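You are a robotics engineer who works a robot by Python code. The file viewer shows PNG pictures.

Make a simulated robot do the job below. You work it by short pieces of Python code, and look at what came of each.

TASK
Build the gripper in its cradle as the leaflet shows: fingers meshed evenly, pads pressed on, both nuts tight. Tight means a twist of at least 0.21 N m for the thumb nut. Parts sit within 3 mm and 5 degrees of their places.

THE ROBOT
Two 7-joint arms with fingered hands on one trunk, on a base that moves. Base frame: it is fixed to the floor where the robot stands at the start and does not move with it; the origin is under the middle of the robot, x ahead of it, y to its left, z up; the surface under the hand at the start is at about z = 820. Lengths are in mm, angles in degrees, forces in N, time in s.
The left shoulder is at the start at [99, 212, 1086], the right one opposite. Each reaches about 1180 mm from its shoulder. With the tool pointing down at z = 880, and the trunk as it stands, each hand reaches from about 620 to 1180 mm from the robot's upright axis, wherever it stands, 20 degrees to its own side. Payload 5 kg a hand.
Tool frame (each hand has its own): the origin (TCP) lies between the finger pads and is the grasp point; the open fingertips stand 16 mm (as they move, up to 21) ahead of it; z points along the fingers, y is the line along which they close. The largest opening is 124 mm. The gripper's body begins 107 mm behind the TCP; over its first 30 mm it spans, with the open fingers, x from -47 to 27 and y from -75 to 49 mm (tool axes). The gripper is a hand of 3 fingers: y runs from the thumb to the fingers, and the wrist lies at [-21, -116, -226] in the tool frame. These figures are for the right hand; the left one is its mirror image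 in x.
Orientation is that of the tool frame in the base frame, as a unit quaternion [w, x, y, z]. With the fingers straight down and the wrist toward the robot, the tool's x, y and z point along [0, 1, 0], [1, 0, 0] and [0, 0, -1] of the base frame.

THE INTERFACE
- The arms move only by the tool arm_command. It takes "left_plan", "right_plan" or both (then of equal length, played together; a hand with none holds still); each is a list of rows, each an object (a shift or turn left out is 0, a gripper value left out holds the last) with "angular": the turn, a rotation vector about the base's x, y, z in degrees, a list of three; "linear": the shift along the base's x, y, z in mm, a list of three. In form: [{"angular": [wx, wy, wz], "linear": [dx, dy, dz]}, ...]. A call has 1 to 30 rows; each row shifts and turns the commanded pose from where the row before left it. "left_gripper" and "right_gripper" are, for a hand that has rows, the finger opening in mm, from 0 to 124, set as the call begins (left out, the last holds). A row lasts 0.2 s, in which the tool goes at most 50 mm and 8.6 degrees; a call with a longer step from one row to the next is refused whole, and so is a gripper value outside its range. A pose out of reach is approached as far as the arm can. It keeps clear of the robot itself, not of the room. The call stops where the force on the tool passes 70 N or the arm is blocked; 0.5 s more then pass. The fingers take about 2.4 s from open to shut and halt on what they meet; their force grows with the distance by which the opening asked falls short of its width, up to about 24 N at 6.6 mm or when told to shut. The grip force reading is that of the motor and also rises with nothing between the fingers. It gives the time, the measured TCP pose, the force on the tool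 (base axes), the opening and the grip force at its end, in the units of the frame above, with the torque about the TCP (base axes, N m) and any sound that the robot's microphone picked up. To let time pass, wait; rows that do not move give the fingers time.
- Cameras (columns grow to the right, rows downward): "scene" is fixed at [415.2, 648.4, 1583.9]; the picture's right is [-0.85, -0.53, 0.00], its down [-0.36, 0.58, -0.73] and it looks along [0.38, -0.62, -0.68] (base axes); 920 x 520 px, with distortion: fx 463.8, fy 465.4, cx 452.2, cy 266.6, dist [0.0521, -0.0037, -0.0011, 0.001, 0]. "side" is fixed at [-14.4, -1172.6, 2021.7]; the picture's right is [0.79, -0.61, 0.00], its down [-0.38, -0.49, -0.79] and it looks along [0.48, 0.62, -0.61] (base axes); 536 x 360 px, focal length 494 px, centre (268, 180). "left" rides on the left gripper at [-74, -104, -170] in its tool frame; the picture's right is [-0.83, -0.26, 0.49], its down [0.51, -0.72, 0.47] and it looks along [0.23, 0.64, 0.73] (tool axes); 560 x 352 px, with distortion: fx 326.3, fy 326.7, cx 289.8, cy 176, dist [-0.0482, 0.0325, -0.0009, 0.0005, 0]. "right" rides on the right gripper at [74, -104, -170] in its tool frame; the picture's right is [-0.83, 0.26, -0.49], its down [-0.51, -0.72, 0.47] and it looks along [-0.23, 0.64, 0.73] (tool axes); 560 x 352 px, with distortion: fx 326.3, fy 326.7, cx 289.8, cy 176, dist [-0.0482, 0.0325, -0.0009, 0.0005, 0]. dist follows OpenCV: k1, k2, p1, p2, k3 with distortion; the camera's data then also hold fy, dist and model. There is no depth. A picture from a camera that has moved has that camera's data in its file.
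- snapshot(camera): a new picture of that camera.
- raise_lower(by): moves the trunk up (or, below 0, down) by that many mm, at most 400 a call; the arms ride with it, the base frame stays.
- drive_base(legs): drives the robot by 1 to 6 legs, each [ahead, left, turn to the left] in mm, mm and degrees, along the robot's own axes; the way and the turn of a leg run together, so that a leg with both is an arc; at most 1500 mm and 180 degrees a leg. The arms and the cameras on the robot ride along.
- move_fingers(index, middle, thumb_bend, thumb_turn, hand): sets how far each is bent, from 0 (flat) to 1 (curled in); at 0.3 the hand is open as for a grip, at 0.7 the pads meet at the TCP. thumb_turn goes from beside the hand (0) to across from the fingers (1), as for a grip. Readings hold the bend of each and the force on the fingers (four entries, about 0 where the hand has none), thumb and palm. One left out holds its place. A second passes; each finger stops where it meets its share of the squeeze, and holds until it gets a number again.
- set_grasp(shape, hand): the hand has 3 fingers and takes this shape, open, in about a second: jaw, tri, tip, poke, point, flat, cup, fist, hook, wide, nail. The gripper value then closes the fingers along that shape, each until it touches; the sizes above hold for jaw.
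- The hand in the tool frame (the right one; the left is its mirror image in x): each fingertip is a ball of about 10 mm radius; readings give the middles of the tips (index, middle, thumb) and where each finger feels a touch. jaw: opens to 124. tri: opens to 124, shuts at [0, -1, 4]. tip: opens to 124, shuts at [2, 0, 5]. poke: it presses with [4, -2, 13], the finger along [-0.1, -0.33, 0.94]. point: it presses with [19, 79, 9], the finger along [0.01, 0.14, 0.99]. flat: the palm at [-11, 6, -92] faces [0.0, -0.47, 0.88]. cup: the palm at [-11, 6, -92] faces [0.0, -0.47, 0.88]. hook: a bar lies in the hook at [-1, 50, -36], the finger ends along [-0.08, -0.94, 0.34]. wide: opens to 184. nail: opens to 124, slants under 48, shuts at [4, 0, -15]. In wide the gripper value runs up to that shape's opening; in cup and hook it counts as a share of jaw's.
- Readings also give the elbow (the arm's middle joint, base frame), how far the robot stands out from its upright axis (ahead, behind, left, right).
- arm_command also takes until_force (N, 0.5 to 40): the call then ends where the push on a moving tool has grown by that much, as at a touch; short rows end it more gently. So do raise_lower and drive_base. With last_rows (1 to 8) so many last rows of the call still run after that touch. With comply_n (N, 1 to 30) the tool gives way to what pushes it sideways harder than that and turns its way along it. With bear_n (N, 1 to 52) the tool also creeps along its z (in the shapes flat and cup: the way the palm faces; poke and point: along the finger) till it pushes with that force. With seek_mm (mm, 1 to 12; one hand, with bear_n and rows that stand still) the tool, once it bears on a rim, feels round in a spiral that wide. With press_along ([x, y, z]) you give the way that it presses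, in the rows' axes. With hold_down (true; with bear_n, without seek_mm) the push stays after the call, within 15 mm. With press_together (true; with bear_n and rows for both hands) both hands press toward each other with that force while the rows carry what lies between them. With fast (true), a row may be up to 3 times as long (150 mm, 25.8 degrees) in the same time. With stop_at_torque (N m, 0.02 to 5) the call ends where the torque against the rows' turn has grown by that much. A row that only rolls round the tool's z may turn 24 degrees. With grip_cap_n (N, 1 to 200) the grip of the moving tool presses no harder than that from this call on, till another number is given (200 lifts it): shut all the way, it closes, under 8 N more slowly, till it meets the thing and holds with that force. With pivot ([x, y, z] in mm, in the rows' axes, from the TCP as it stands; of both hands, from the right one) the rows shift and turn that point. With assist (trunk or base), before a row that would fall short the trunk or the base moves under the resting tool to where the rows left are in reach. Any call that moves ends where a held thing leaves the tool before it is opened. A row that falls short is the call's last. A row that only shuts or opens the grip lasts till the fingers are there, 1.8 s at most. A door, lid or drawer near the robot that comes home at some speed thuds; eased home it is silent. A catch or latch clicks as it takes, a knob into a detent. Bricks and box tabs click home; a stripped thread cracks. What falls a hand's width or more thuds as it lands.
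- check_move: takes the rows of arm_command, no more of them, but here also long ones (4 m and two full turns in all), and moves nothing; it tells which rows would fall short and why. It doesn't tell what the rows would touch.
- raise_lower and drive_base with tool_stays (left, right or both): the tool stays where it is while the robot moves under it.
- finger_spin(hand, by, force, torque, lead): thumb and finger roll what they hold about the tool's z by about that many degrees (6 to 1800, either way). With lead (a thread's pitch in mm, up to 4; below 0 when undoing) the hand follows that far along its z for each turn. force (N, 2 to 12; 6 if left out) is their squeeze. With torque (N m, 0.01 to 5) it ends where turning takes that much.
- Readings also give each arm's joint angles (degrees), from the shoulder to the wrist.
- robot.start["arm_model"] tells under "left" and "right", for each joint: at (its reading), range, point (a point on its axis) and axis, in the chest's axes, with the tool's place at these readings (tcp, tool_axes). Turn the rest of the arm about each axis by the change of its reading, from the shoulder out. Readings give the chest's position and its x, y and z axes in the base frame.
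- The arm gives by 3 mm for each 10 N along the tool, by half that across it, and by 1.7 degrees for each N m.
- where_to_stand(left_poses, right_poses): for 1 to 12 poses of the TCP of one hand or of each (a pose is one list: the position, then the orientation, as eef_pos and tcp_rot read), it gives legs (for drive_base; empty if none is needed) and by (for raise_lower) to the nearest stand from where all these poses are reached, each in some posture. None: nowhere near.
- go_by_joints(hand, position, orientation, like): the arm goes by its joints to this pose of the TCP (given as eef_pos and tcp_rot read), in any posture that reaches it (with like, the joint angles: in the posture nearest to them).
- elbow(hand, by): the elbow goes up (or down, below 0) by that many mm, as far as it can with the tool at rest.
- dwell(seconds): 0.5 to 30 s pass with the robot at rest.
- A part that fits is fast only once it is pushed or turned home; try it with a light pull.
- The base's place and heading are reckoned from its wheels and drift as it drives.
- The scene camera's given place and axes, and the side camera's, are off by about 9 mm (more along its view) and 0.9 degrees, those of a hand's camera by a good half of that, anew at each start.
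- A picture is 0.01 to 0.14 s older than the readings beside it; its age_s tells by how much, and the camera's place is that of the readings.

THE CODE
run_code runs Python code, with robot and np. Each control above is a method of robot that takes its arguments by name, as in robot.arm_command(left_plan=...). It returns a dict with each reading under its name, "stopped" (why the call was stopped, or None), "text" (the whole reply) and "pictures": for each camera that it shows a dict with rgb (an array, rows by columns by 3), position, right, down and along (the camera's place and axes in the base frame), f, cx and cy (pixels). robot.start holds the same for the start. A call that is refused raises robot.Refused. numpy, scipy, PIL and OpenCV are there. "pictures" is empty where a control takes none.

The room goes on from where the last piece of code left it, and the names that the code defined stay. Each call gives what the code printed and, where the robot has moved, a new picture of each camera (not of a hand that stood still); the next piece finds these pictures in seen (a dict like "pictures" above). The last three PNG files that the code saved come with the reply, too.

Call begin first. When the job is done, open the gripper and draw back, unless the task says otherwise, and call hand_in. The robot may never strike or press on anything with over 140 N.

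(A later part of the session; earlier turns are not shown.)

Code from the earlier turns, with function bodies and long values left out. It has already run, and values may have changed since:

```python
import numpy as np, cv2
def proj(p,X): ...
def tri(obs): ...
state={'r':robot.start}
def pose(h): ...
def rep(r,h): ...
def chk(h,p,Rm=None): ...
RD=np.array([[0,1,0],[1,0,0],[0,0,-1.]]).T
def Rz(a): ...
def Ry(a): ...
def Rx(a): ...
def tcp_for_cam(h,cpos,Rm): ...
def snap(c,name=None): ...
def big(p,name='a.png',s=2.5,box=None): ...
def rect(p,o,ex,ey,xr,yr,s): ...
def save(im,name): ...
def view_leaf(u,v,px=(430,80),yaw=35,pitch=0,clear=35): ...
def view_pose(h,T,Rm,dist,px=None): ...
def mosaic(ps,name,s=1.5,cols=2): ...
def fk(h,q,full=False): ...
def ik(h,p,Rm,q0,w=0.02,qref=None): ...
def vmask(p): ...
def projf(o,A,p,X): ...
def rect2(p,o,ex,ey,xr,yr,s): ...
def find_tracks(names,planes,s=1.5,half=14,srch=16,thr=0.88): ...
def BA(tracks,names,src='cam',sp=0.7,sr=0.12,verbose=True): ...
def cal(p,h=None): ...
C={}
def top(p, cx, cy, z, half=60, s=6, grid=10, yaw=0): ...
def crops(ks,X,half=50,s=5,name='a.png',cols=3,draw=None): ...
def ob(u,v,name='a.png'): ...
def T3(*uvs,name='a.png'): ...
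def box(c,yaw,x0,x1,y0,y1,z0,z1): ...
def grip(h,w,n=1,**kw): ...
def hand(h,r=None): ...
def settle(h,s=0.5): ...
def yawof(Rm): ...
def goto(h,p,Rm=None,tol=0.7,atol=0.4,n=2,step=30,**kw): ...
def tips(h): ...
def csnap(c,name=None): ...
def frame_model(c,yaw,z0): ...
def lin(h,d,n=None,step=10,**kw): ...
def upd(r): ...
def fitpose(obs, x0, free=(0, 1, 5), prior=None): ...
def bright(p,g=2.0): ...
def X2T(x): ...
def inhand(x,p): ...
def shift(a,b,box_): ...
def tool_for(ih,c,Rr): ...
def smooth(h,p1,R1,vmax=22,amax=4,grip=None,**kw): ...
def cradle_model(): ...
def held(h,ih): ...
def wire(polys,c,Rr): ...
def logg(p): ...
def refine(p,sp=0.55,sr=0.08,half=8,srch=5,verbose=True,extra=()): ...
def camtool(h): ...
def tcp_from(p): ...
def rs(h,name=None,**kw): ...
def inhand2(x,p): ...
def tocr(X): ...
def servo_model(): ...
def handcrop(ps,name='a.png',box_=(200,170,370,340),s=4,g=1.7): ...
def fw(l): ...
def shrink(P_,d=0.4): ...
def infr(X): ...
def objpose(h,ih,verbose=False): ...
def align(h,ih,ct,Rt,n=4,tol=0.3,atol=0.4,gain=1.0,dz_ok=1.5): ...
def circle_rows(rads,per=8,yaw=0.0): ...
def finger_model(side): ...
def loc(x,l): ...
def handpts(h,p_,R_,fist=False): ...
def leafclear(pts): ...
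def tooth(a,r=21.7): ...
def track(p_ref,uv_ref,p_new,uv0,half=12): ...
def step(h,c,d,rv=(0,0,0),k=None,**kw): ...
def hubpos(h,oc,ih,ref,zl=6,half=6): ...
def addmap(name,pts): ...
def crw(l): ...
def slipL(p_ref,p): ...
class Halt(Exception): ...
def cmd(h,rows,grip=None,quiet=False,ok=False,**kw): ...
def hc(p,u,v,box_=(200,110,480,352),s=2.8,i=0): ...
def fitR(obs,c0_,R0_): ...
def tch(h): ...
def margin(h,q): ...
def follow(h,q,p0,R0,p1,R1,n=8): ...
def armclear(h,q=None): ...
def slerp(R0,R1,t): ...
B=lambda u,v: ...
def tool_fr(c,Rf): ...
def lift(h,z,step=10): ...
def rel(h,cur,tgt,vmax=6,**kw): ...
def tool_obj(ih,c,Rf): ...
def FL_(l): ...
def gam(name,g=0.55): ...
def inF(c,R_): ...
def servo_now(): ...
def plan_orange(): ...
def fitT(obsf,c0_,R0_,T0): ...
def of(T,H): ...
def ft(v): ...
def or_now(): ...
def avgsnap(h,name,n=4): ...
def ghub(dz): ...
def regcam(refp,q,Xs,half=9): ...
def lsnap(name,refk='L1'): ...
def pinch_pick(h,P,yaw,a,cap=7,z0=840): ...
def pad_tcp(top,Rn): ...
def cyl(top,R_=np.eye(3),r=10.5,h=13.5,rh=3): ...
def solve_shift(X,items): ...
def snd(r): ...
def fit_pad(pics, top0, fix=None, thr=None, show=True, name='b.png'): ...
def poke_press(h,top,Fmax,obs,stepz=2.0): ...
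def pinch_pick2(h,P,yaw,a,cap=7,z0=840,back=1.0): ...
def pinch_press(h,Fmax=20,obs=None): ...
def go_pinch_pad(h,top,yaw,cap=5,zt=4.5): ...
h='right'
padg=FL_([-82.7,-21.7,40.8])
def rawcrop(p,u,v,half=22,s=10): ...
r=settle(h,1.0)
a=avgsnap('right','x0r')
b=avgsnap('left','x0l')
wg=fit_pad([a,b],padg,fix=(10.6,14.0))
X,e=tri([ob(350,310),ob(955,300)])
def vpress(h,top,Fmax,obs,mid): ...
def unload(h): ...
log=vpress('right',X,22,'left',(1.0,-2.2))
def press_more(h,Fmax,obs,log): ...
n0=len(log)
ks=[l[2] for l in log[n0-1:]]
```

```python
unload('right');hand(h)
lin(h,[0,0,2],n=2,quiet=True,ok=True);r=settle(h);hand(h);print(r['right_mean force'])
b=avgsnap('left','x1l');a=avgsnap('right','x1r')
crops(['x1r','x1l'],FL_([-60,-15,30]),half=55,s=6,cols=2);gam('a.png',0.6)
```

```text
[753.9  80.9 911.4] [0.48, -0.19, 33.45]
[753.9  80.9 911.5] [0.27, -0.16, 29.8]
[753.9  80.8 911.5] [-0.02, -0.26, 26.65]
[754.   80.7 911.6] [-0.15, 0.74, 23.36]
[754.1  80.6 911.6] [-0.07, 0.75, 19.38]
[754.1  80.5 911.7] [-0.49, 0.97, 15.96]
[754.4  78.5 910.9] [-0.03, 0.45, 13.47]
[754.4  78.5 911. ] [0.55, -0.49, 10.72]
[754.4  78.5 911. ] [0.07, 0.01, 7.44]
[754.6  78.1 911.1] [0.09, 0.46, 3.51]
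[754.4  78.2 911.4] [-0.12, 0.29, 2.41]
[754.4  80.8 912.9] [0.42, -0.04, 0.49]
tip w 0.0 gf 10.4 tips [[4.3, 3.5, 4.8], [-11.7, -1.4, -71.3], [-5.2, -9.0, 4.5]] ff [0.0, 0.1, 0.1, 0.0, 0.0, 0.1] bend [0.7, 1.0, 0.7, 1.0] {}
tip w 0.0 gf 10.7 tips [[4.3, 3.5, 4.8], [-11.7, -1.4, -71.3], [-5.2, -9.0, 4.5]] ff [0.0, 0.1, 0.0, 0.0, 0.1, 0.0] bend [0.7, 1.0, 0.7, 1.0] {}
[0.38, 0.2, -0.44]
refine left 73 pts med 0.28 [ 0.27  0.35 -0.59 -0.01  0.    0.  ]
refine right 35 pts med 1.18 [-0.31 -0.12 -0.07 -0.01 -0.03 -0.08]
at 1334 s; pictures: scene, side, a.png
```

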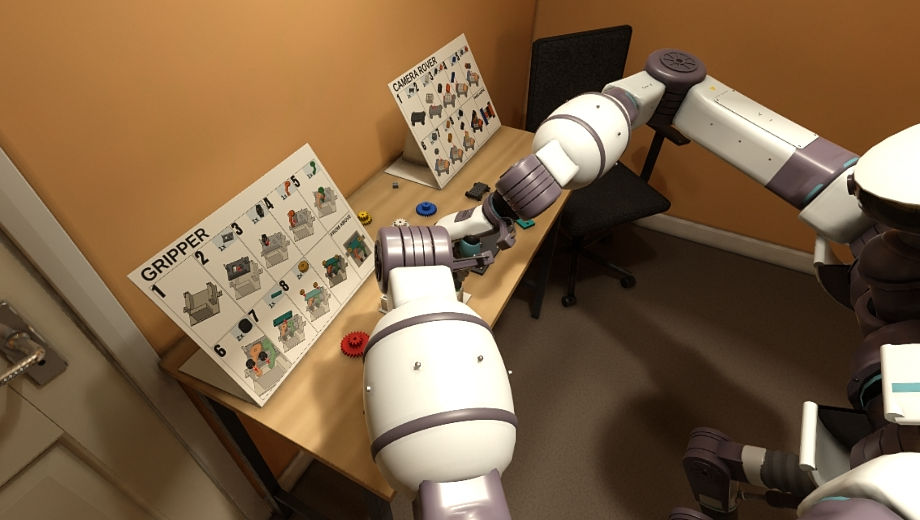

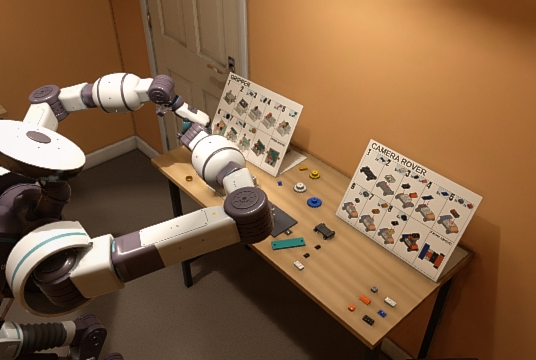

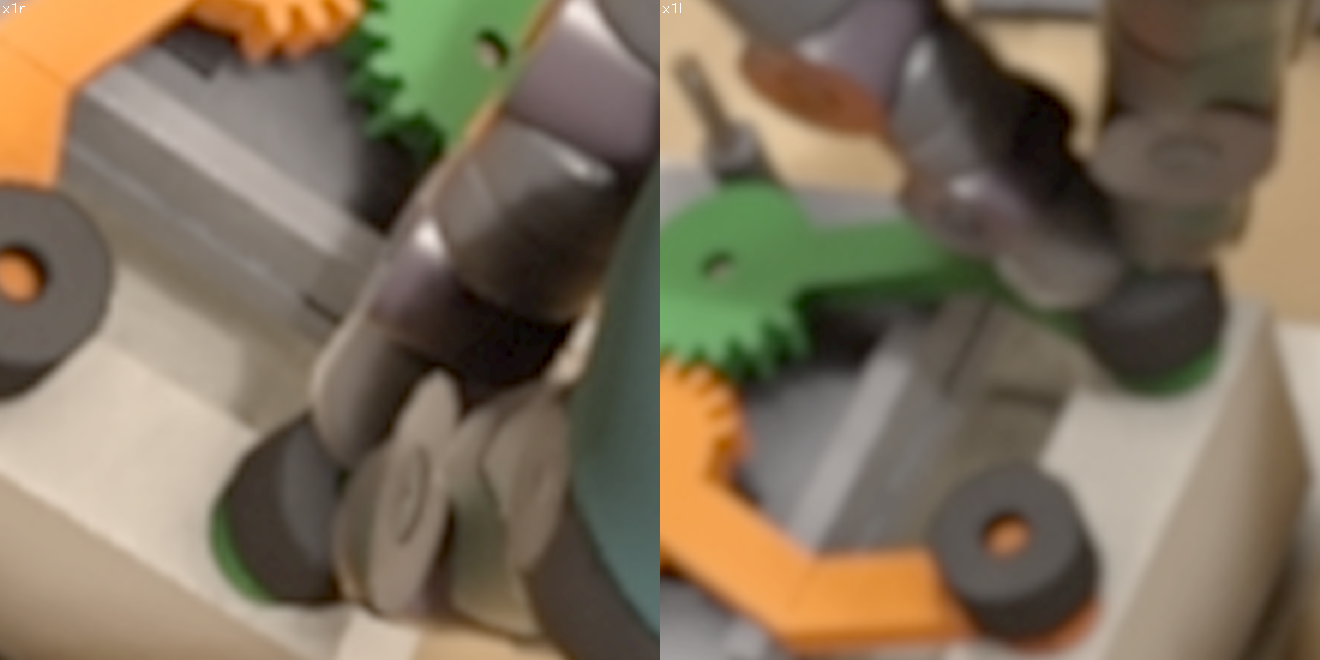

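```python
r=grip(h,8,n=3,grip_cap_n=200,ok=True);r=settle(h);hand(h)
b=avgsnap('left','x2l',n=2)
lin(h,[0,0,6],n=4,quiet=True,ok=True);r=settle(h);print(r['right_mean force'])
b=avgsnap('left','x3l');a=avgsnap('right','x3r')
crops(['x0l','x1l','x2l','x3l'],FL_([-45,-15,30]),half=60,s=4,cols=2);gam('a.png',0.7)
crops(['x0r','x1r','x3r'],FL_([-45,-15,30]),half=60,s=4,cols=3,name='b.png');gam('b.png',0.7)
```

```text
tip w 6.4 gf 0.0 tips [[2.7, 13.3, 5.8], [-12.8, -5.0, -56.9], [-0.2, -15.3, 3.9]] ff [0.0, 0.0, 0.0, 0.0, 0.0, 0.0] bend [0.65, 0.93, 0.67, 1.0] {}
refine left 73 pts med 0.27 [ 0.23  0.39 -0.61 -0.    0.   -0.  ]
[-0.01, -0.36, 0.14]
refine left 73 pts med 0.27 [ 0.24  0.38 -0.57 -0.01  0.   -0.  ]
refine right 33 pts med 1.09 [ 0.64  0.48 -0.7   0.03 -0.02 -0.  ]
at 1338 s; pictures: scene, right, side, a.png, b.png
```

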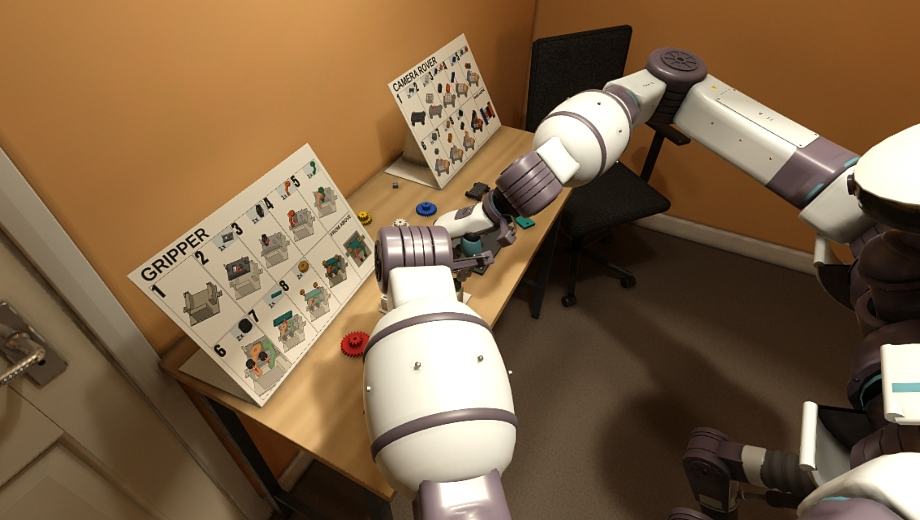

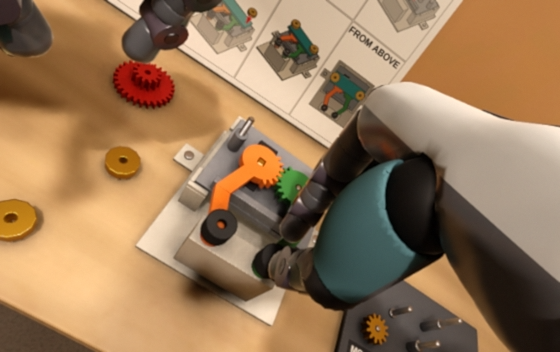

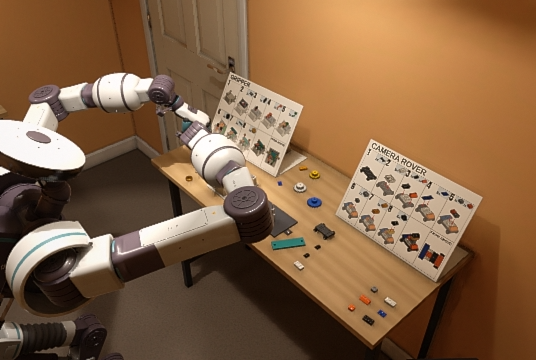

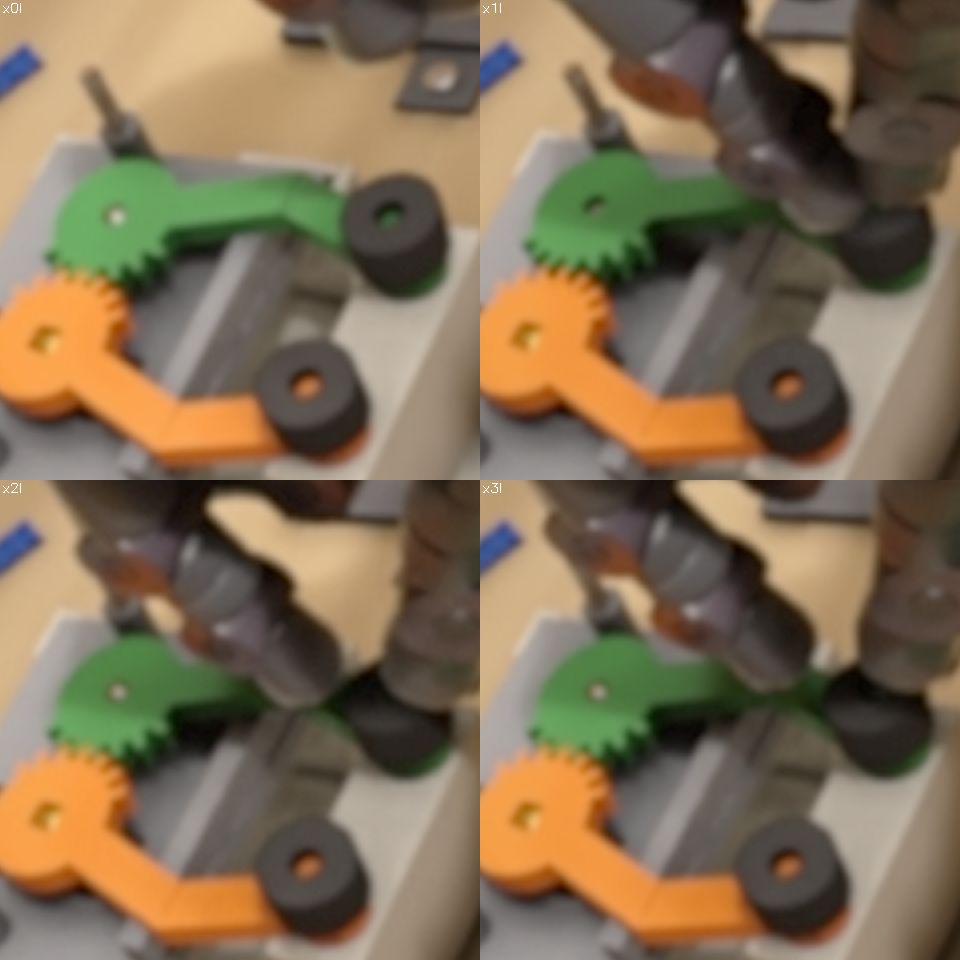

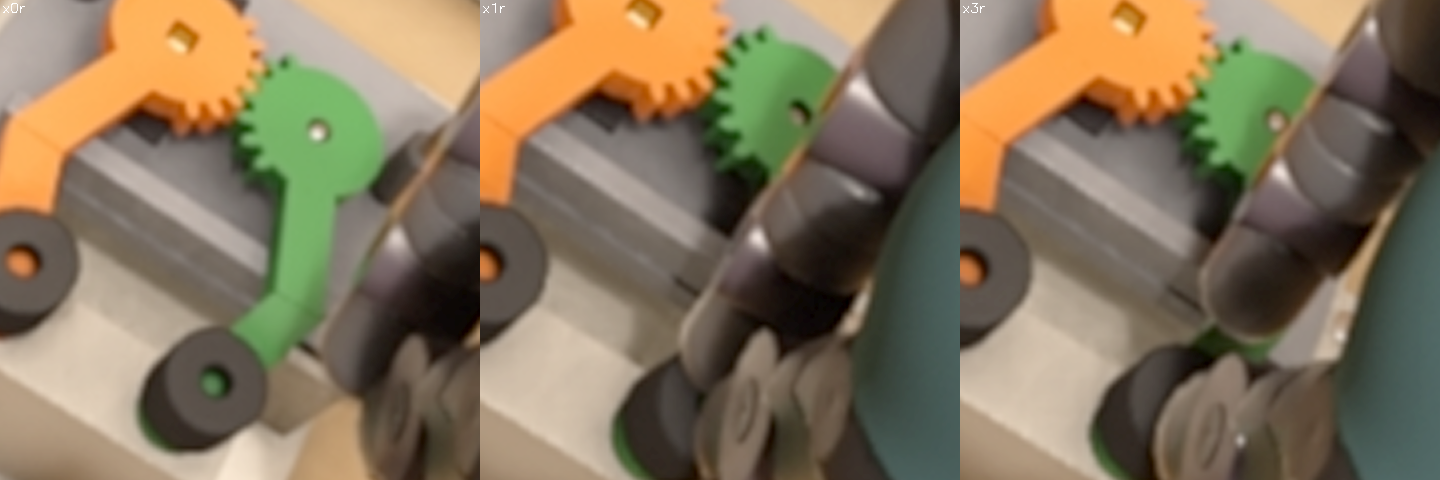

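```python
lift(h,950,step=7);settle(h);assert pose(h)[0][2]>945
p0,R0=tcp_from(C['x0r'])
smooth(h,[745,65,950],Rz(8)@RD,vmax=10,amax=3,quiet=True);settle(h)
a=avgsnap('right','x4r');b=avgsnap('left','x4l')
wg2=fit_pad([a,b],padg,fix=(10.6,14.0),show=False);print(infr(wg2[:3]),infr(wg[:3]))
crops(['x0r','x4r','x0l','x4l'],padg-[0,0,7],half=24,s=10,cols=2);gam('a.png',0.6)
for p in (C['x0r'],C['x4r'],C['x0l'],C['x4l']):
    im=p['rgb'].astype(float);G=np.clip(im[...,1]-0.5*(im[...,0]+im[...,2]),0,None)
    u=np.round(proj(p,X)[0]).astype(int);print(G[u[1]-7:u[1]+8,u[0]-7:u[0]+8].sum())
```

```text
refine right 37 pts med 0.67 [ 0.58  0.06 -0.51 -0.01  0.    0.03]
refine left 79 pts med 0.27 [ 0.19  0.46 -0.63 -0.01 -0.   -0.  ]
pad fit [750.92  81.65 895.38  10.96  14.01] res 0.3226462247534343 [59, 57]
[-82.45 -21.57  38.88] [-81.26 -22.48  38.26]
1059.0
1204.5
480.5
498.0
at 1341 s; pictures: scene, right, side, a.png
```

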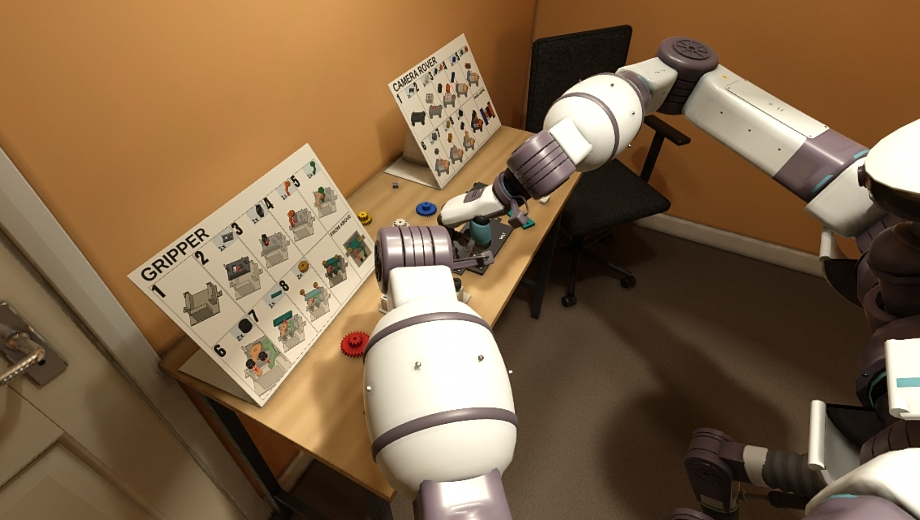

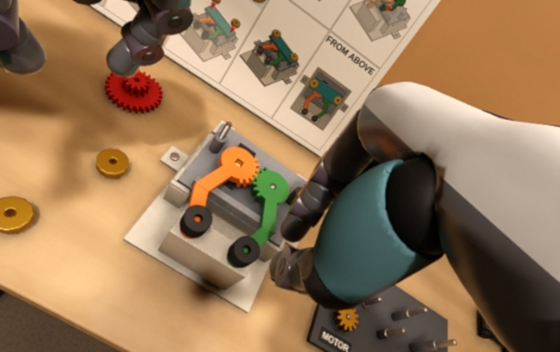

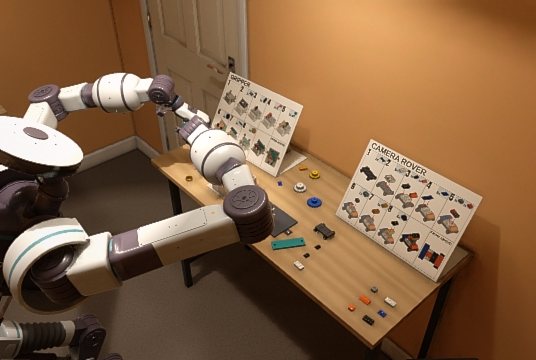

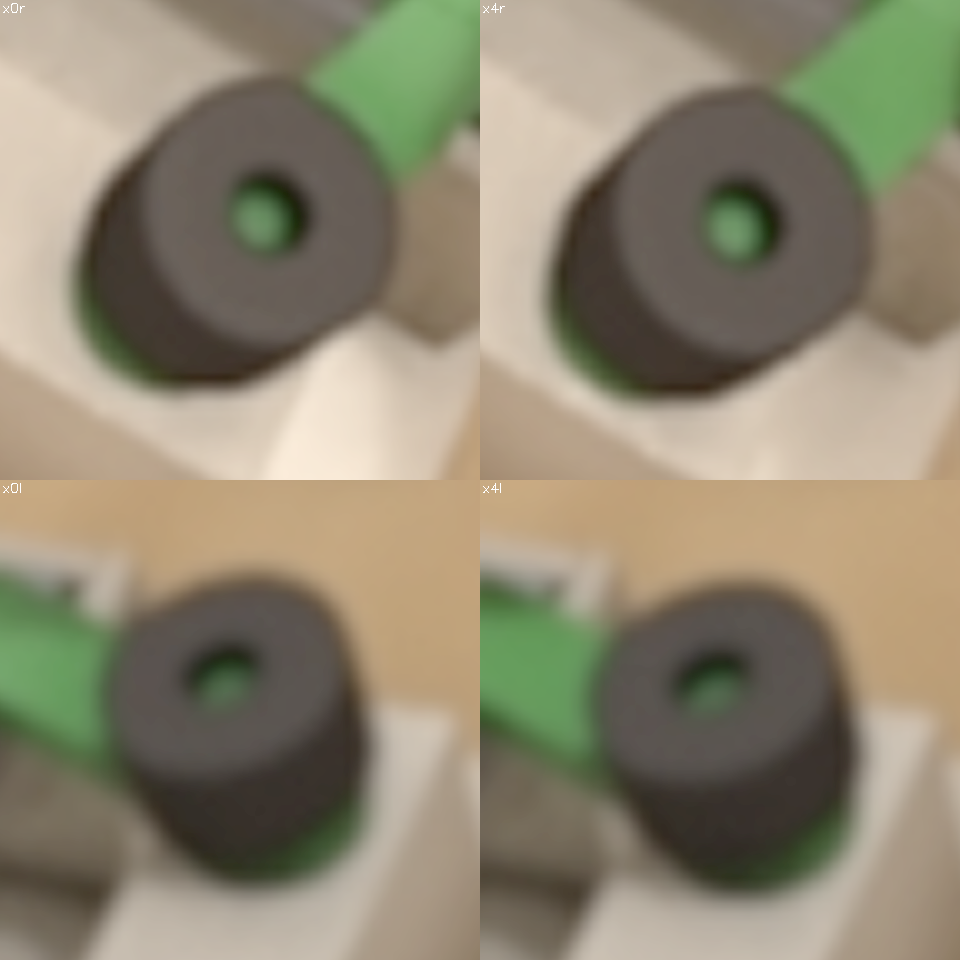

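```python
smooth('left',[765,290,965],Rz(-40)@RD,vmax=12,quiet=True);settle('left')
r=grip(h,0,n=6,grip_cap_n=200,ok=True);r=settle(h,1.0);hand(h)
smooth(h,[742,108,950],Rz(14)@RD,vmax=10,amax=3,quiet=True);settle(h)
print(state['r']['right_joint angles'])
a=avgsnap('right','y0r');b=avgsnap('left','y0l')
pado=FL_([-82.3,22.2,40.5])
wo=fit_pad([a,b],pado,fix=(10.6,14.0));print(infr(wo[:3]))
crops(['y0r','y0l'],pado-[0,0,5],half=36,s=9,cols=2);gam('a.png',0.6)
```

```text
tip w 0.1 gf 24.3 tips [[5.2, 3.9, 4.9], [-11.2, -2.7, -71.4], [-0.4, -7.9, 3.4]] ff [0.0, 0.0, 0.0, 0.0, 0.0, 0.0] bend [0.7, 1.0, 0.71, 1.0] {}
[136.2, 23.6, -93.6, 106.3, 64.7, -75.9, 73.7]
refine right 51 pts med 0.34 [-0.26  0.37  0.07  0.05 -0.02  0.05]
refine left 68 pts med 0.29 [ 0.01  0.46 -0.08  0.02 -0.01  0.  ]
pad fit [747.9  126.51 897.32  10.7   14.  ] res 0.2084753918850879 [53, 44]
[-82.56  23.38  40.82]
at 1349 s; pictures: scene, right, left, side, b.png, a.png
```

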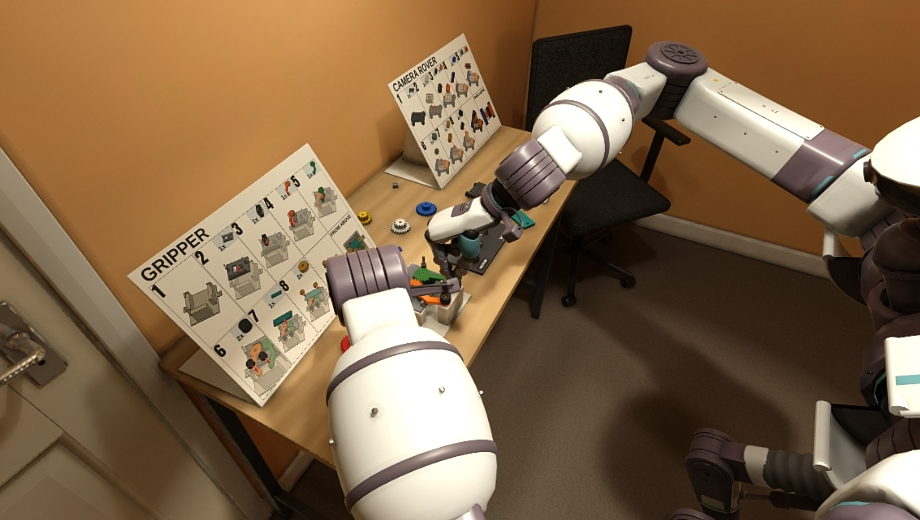

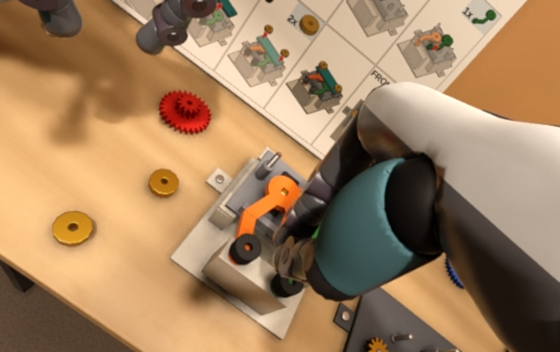

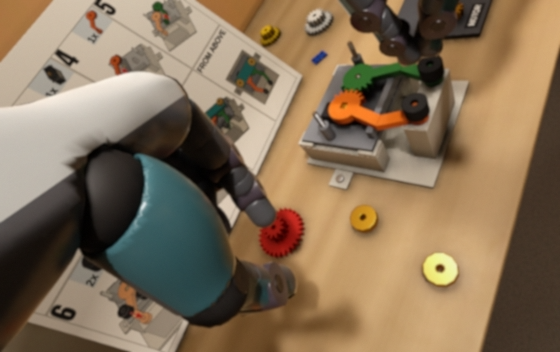

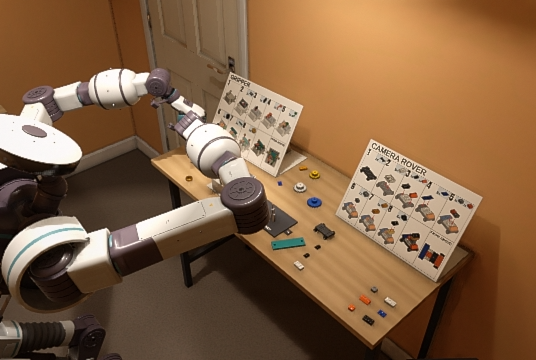

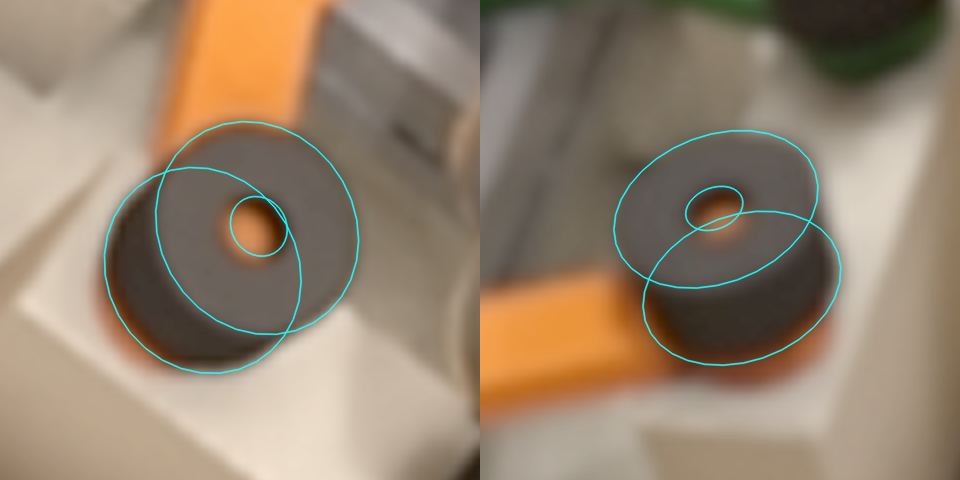

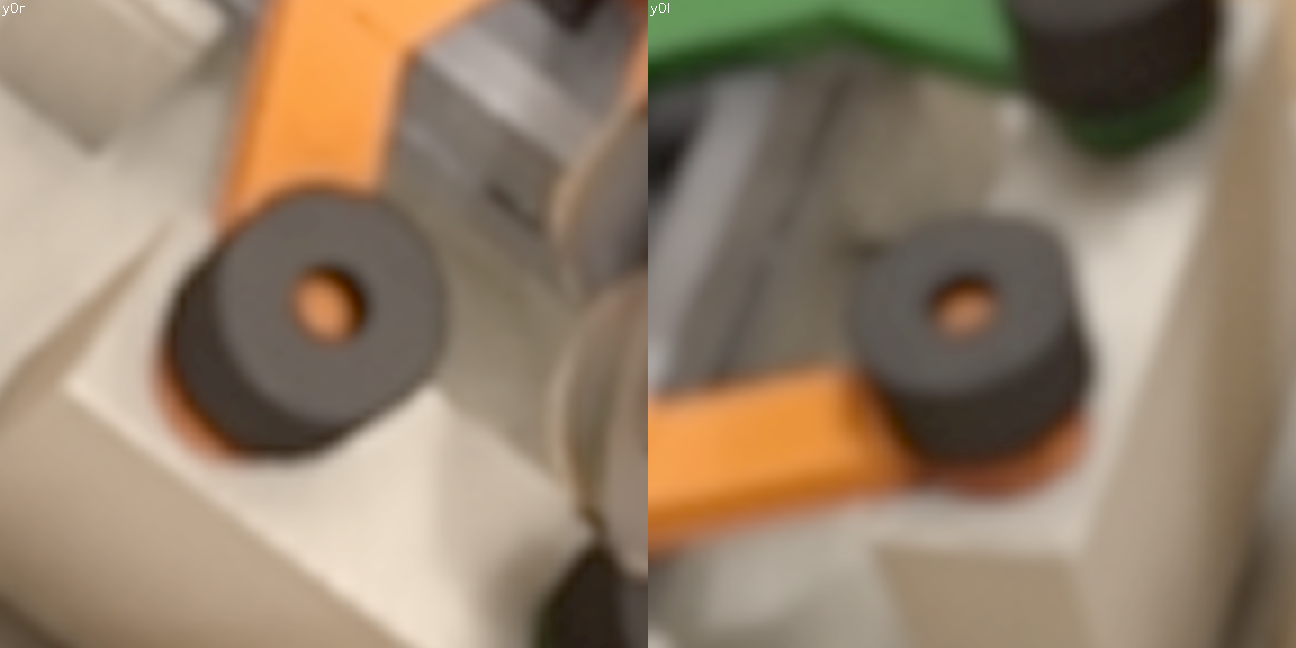

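```python
X,e=tri([ob(332,303),ob(963,303)]);print(X,infr(X),e)
log=vpress('right',X+[0.3,-0.3,0],34,'left',(1.3,-2.2))
ks=[l[2] for l in log]
crops(ks[::max(1,len(ks)//5)][:5]+[ks[-1]],FL_([-45,10,25]),half=55,s=4,cols=3);gam('a.png',0.7)
```

```text
[747.56 126.48 896.54] [-82.9   23.38  40.04] [0.2, 0.2]
refine right 51 pts med 0.33 [-0.26  0.37  0.07  0.05 -0.02  0.05]
refine right 38 pts med 0.34 [ 1.29  0.42 -0.79  0.07 -0.01  0.05]
off [-0.04 -0.23  7.02]
-1.2 [750.  125.9 917.1] [ 0.18 -0.15  0.12] 0.0 0.0 None {} {}
-2.4 [750.5 124.7 914.8] [0.15 0.21 0.36] 0.0 0.0 None {} {}
-3.6 [750.1 126.2 914.4] [-0.39  0.11  0.83] 0.0 0.0 None {} {}
-4.8 [749.8 126.3 914.1] [-0.13  0.21  3.83] 0.1 0.1 None {} {}
-6.0 [749.8 126.3 914.1] [-0.14 -0.17  4.08] 0.1 0.1 None {} {}
-7.2 [749.6 126.4 914. ] [ 0.12 -0.28  7.83] 0.0 0.0 None {} {}
-8.4 [749.8 126.7 913.9] [-1.12 -0.74  9.61] 0.0 0.0 None {} {}
-10.2 [750.3 127.  913.7] [ 0.08 -0.32 11.46] 0.0 0.0 None {} {}
-12.0 [750.3 126.8 913.6] [-0.31  0.88 15.  ] 0.1 0.0 None {} {}
-13.8 [750.1 126.9 913.6] [ 0.32 -0.2  17.94] 0.0 0.0 None {} {}
-15.6 [750.1 126.8 913.5] [ 0.1   0.34 21.67] 0.0 0.0 None {} {}
-17.4 [750.  126.9 913.5] [ 0.17  0.04 23.94] 0.1 0.0 None {} {}
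-19.2 [749.9 127.  913.5] [-0.33  0.09 26.73] 0.1 0.1 None {} {}
-21.0 [750.1 127.2 913.4] [-1.48 -0.79 29.93] 0.1 0.0 None {} {}
-22.8 [749.9 127.1 913.4] [-0.71 -0.07 33.87] 0.0 42.8 [None, None, [3.4, -7.3, 9.9]] {} {}
-24.6 [750.  127.3 913.3] [-1.68 -0.84 36.8 ] 0.0 45.8 [None, None, [2.7, -8.0, 10.2]] {} {}
at 1369 s; pictures: scene, right, left, side, a.png
```

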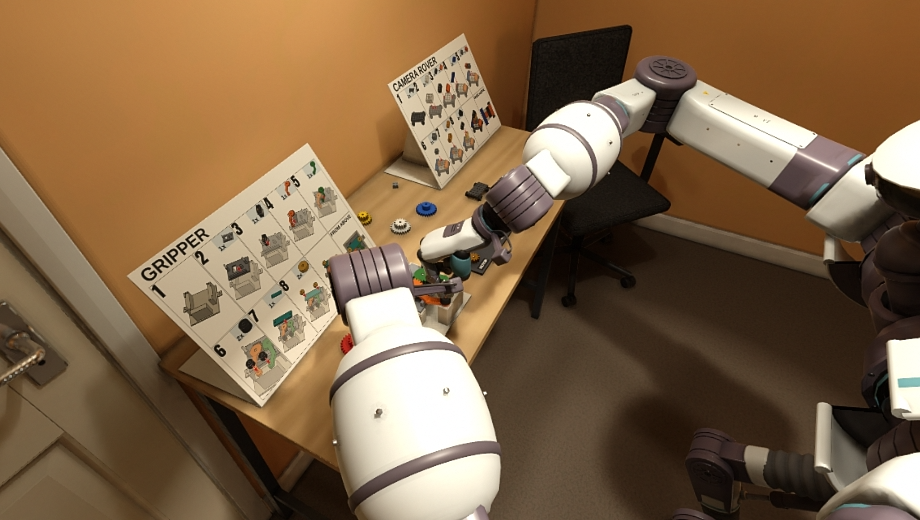

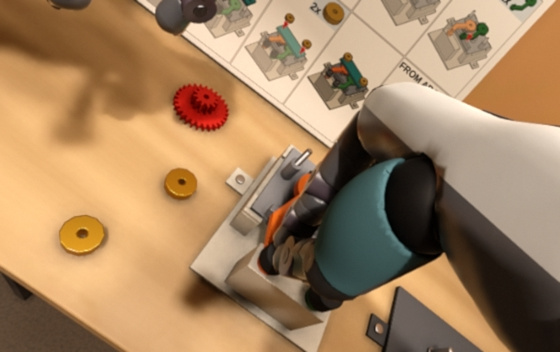

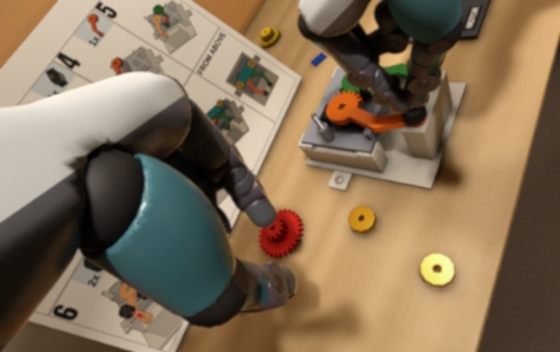

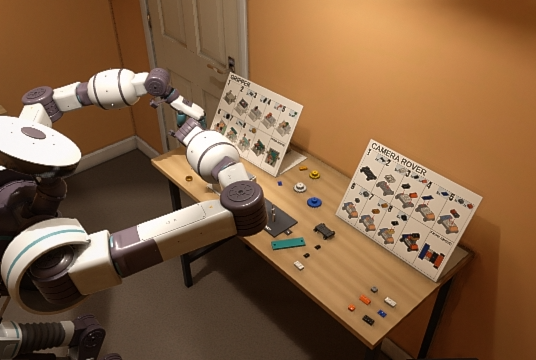

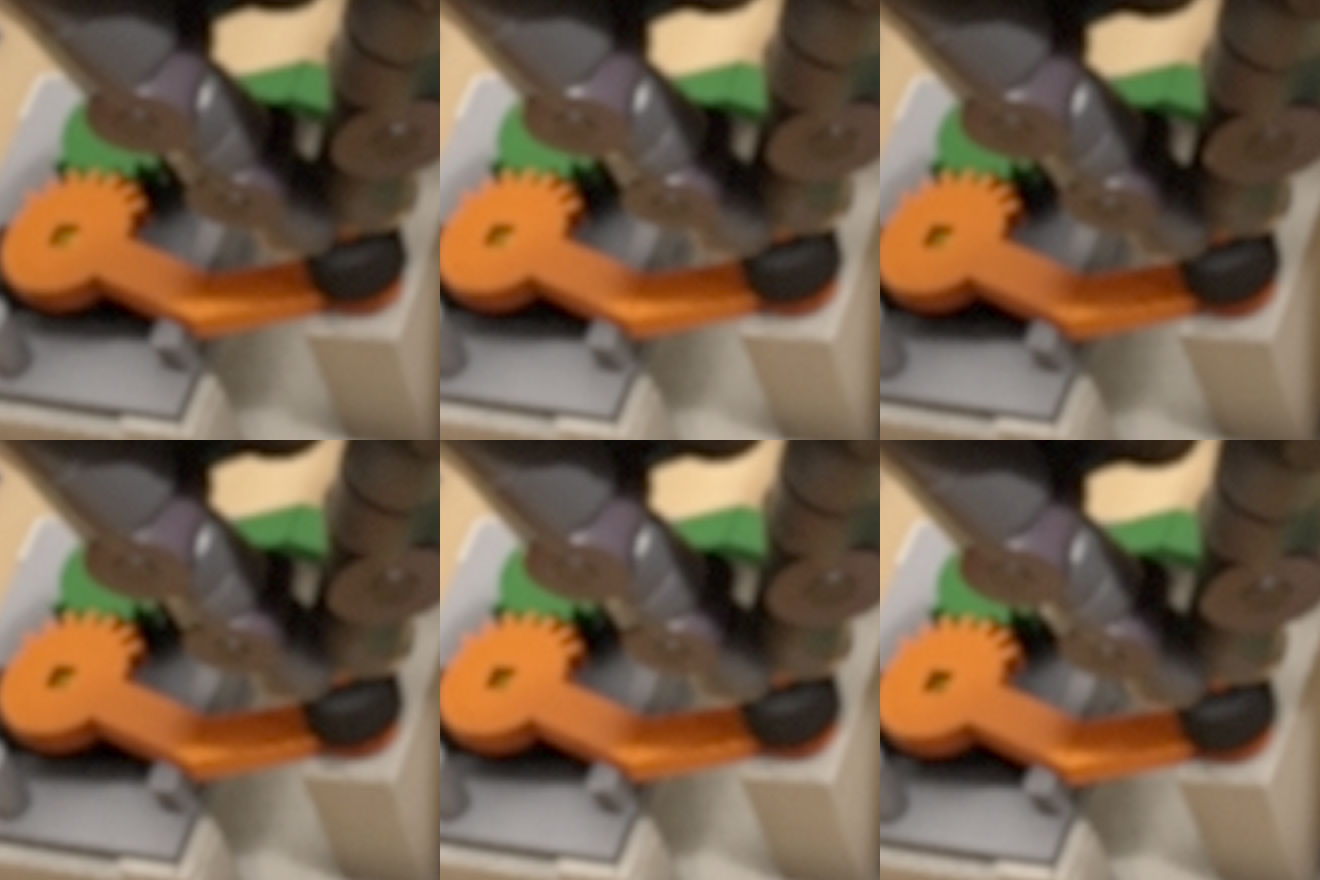

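```python
unload('right')
lin(h,[0,0,1.5],n=2,quiet=True,ok=True);r=settle(h);hand(h)
r=grip(h,8,n=3,grip_cap_n=200,ok=True);r=settle(h)
lin(h,[0,0,6],n=4,quiet=True,ok=True)
lift(h,960,step=7);settle(h);assert pose(h)[0][2]>955
smooth(h,[745,40,960],Rz(20)@RD,vmax=12,amax=3,quiet=True);settle(h)
a=avgsnap('right','y1r');b=avgsnap('left','y1l')
wo=fit_pad([a,b],pado,fix=(10.6,14.0),show=False);wg=fit_pad([a,b],padg,fix=(10.6,14.0),show=False);print(infr(wo[:3]),infr(wg[:3]))
crops(['y1r','y1l'],FL_([-35,0,25]),half=75,s=5,cols=2);gam('a.png',0.8)
```

```text
[749.9 127.3 913.4] [-0.21, -0.19, 33.12]
[749.9 127.2 913.4] [-0.23, 0.39, 29.77]
[749.9 127.2 913.5] [-0.3, 0.67, 26.32]
[750.  127.1 913.5] [-0.01, 0.31, 21.98]
[750.  127.1 913.6] [0.09, -0.04, 18.85]
[750.1 127.  913.6] [-0.34, 0.6, 15.53]
[750.  127.1 913.7] [-0.08, 0.15, 12.35]
[750.  127.1 913.7] [0.0, -0.22, 8.82]
[750.  127.1 913.8] [0.34, -0.25, 6.9]
[750.1 127.1 913.9] [0.36, 0.13, 3.58]
[750.  127.1 913.9] [0.08, 0.08, 2.7]
[749.9 127.  914.1] [0.23, 0.33, 0.32]
tip w 0.1 gf 23.5 tips [[5.2, 3.9, 4.9], [-11.2, -2.7, -71.4], [-1.0, -7.9, 3.0]] ff [0.0, 0.0, 0.0, 0.0, 0.0, 0.1] bend [0.7, 1.0, 0.71, 1.0] {}
refine right 39 pts med 0.61 [ 0.35  0.23 -0.21  0.01 -0.05 -0.09]
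refine left 72 pts med 0.3 [ 0.45  0.04 -0.74 -0.02 -0.03  0.04]
pad fit [747.48 127.2  897.55  10.62  14.  ] res 0.2026851109422978 [51, 43]
pad fit [750.32  82.2  896.19  10.88  14.01] res 0.31949266606548576 [49, 45]
[-82.94  24.1   41.05] [-83.01 -20.99  39.69]
at 1389 s; pictures: scene, right, side, a.png
```

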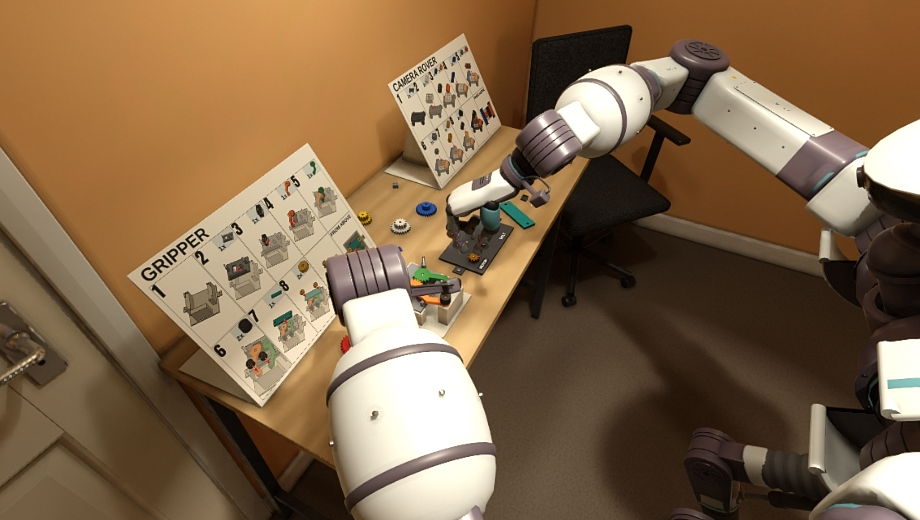

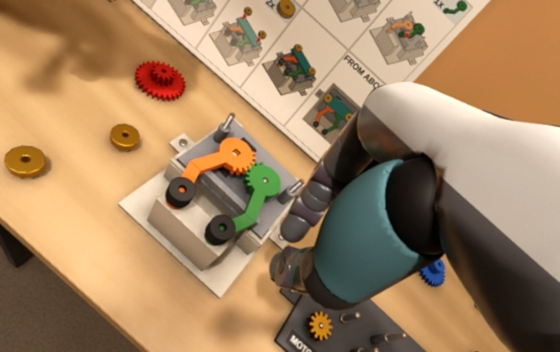

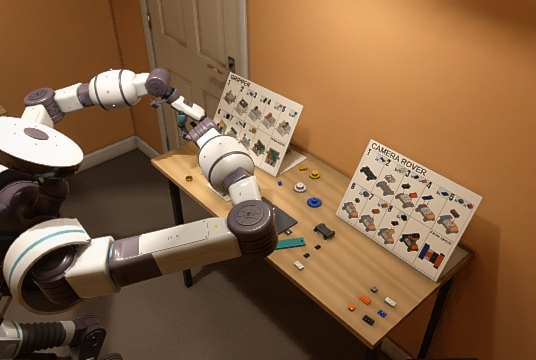

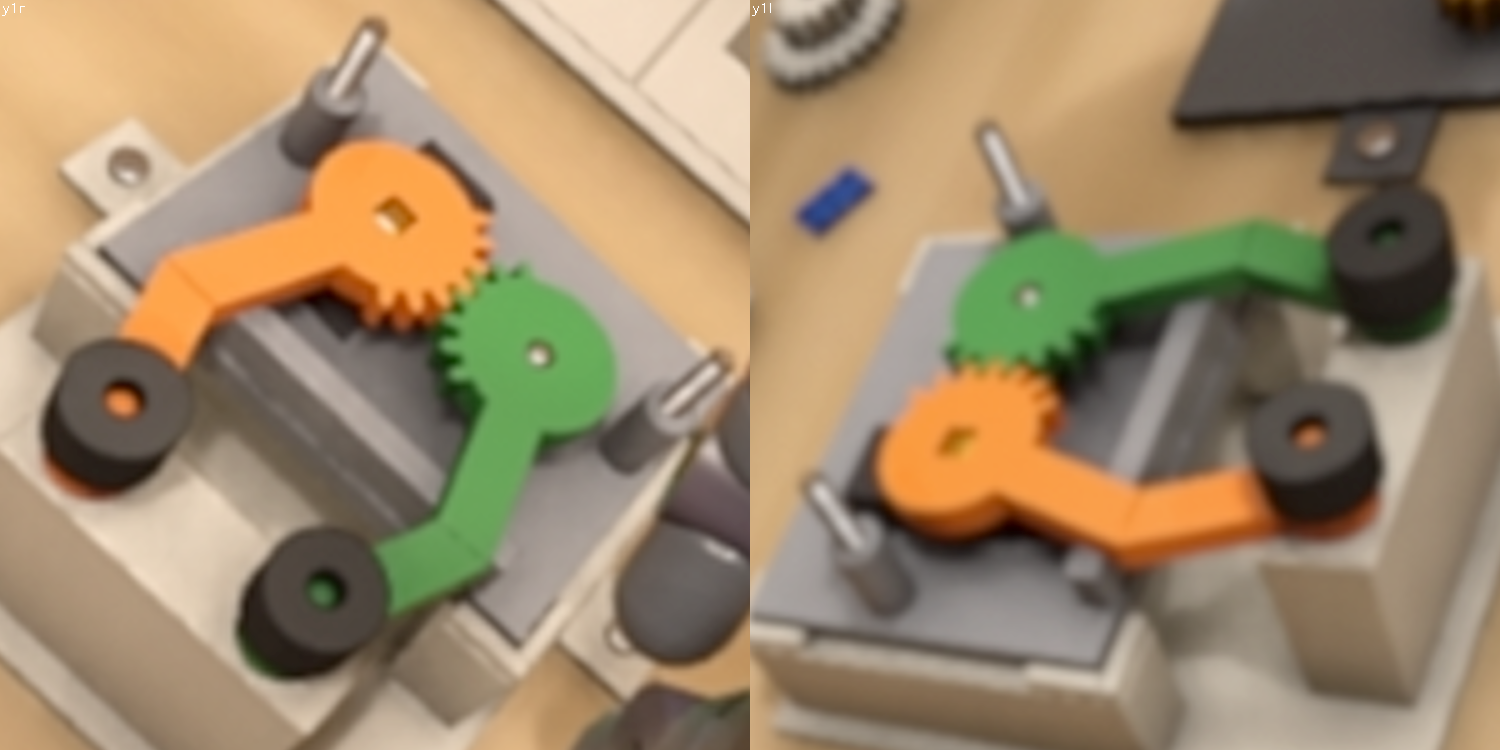

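```python
ST={}
for k,(u1,u2) in {'studL':((373,27),(812,487)),'studR':((718,360),(990,130)),'postL':((338,95),(860,540)),'postR':((668,413),(1022,205)),'shaft':((397,215),(960,440)),'pin':((540,355),(1030,295))}.items():
    X,e=tri([ob(*u1),ob(*u2)]);ST[k]=X;print(k,X,infr(X),e)
smooth('right',[745,-60,990],Rz(35)@RD,vmax=15,quiet=True)
Rc=Rz(55)@RD
chk('right',[790,-290,950],Rc)
smooth('right',[795,-300,950],Rc,vmax=18,quiet=True);settle('right')
print(state['r']['right_joint angles'])
a=avgsnap('right','c0')
CV=np.array([775.6,-272.2,826])
crops(['c0'],CV,half=90,s=5,cols=1,draw=[[np.array([733.8,-250.7,826])],[np.array([817.4,-293.7,826])]]);gam('a.png',0.8)
```

```text
studL [836.99 157.03 904.09] [ 8.31 48.1  47.59] [0.5, 0.5]
studR [840.6   63.17 905.63] [  5.86 -45.8   49.13] [0.3, 0.3]
postL [835.9  155.64 883.97] [ 7.13 46.77 27.47] [0.3, 0.3]
postR [842.46  61.87 882.06] [  7.63 -47.22  25.56] [0.3, 0.3]
shaft [824.94 128.24 884.13] [-5.57 20.14 27.63] [0.4, 0.4]
pin [827.4   88.43 883.16] [ -5.69 -19.74  26.66] [0.4, 0.4]
every row is in reach
right fingertips at the last pose, as now bent (base frame): [[794.0, -275.0, 946.0], [797.0, -299.0, 1008.0], [780.0, -301.0, 947.0]]
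[128.7, 61.2, -82.6, 94.0, 106.2, -65.4, -23.3]
refine right 40 pts med 0.42 [-0.55 -0.88 -0.02  0.04  0.04 -0.02]
at 1397 s; pictures: scene, right, side, a.png
```

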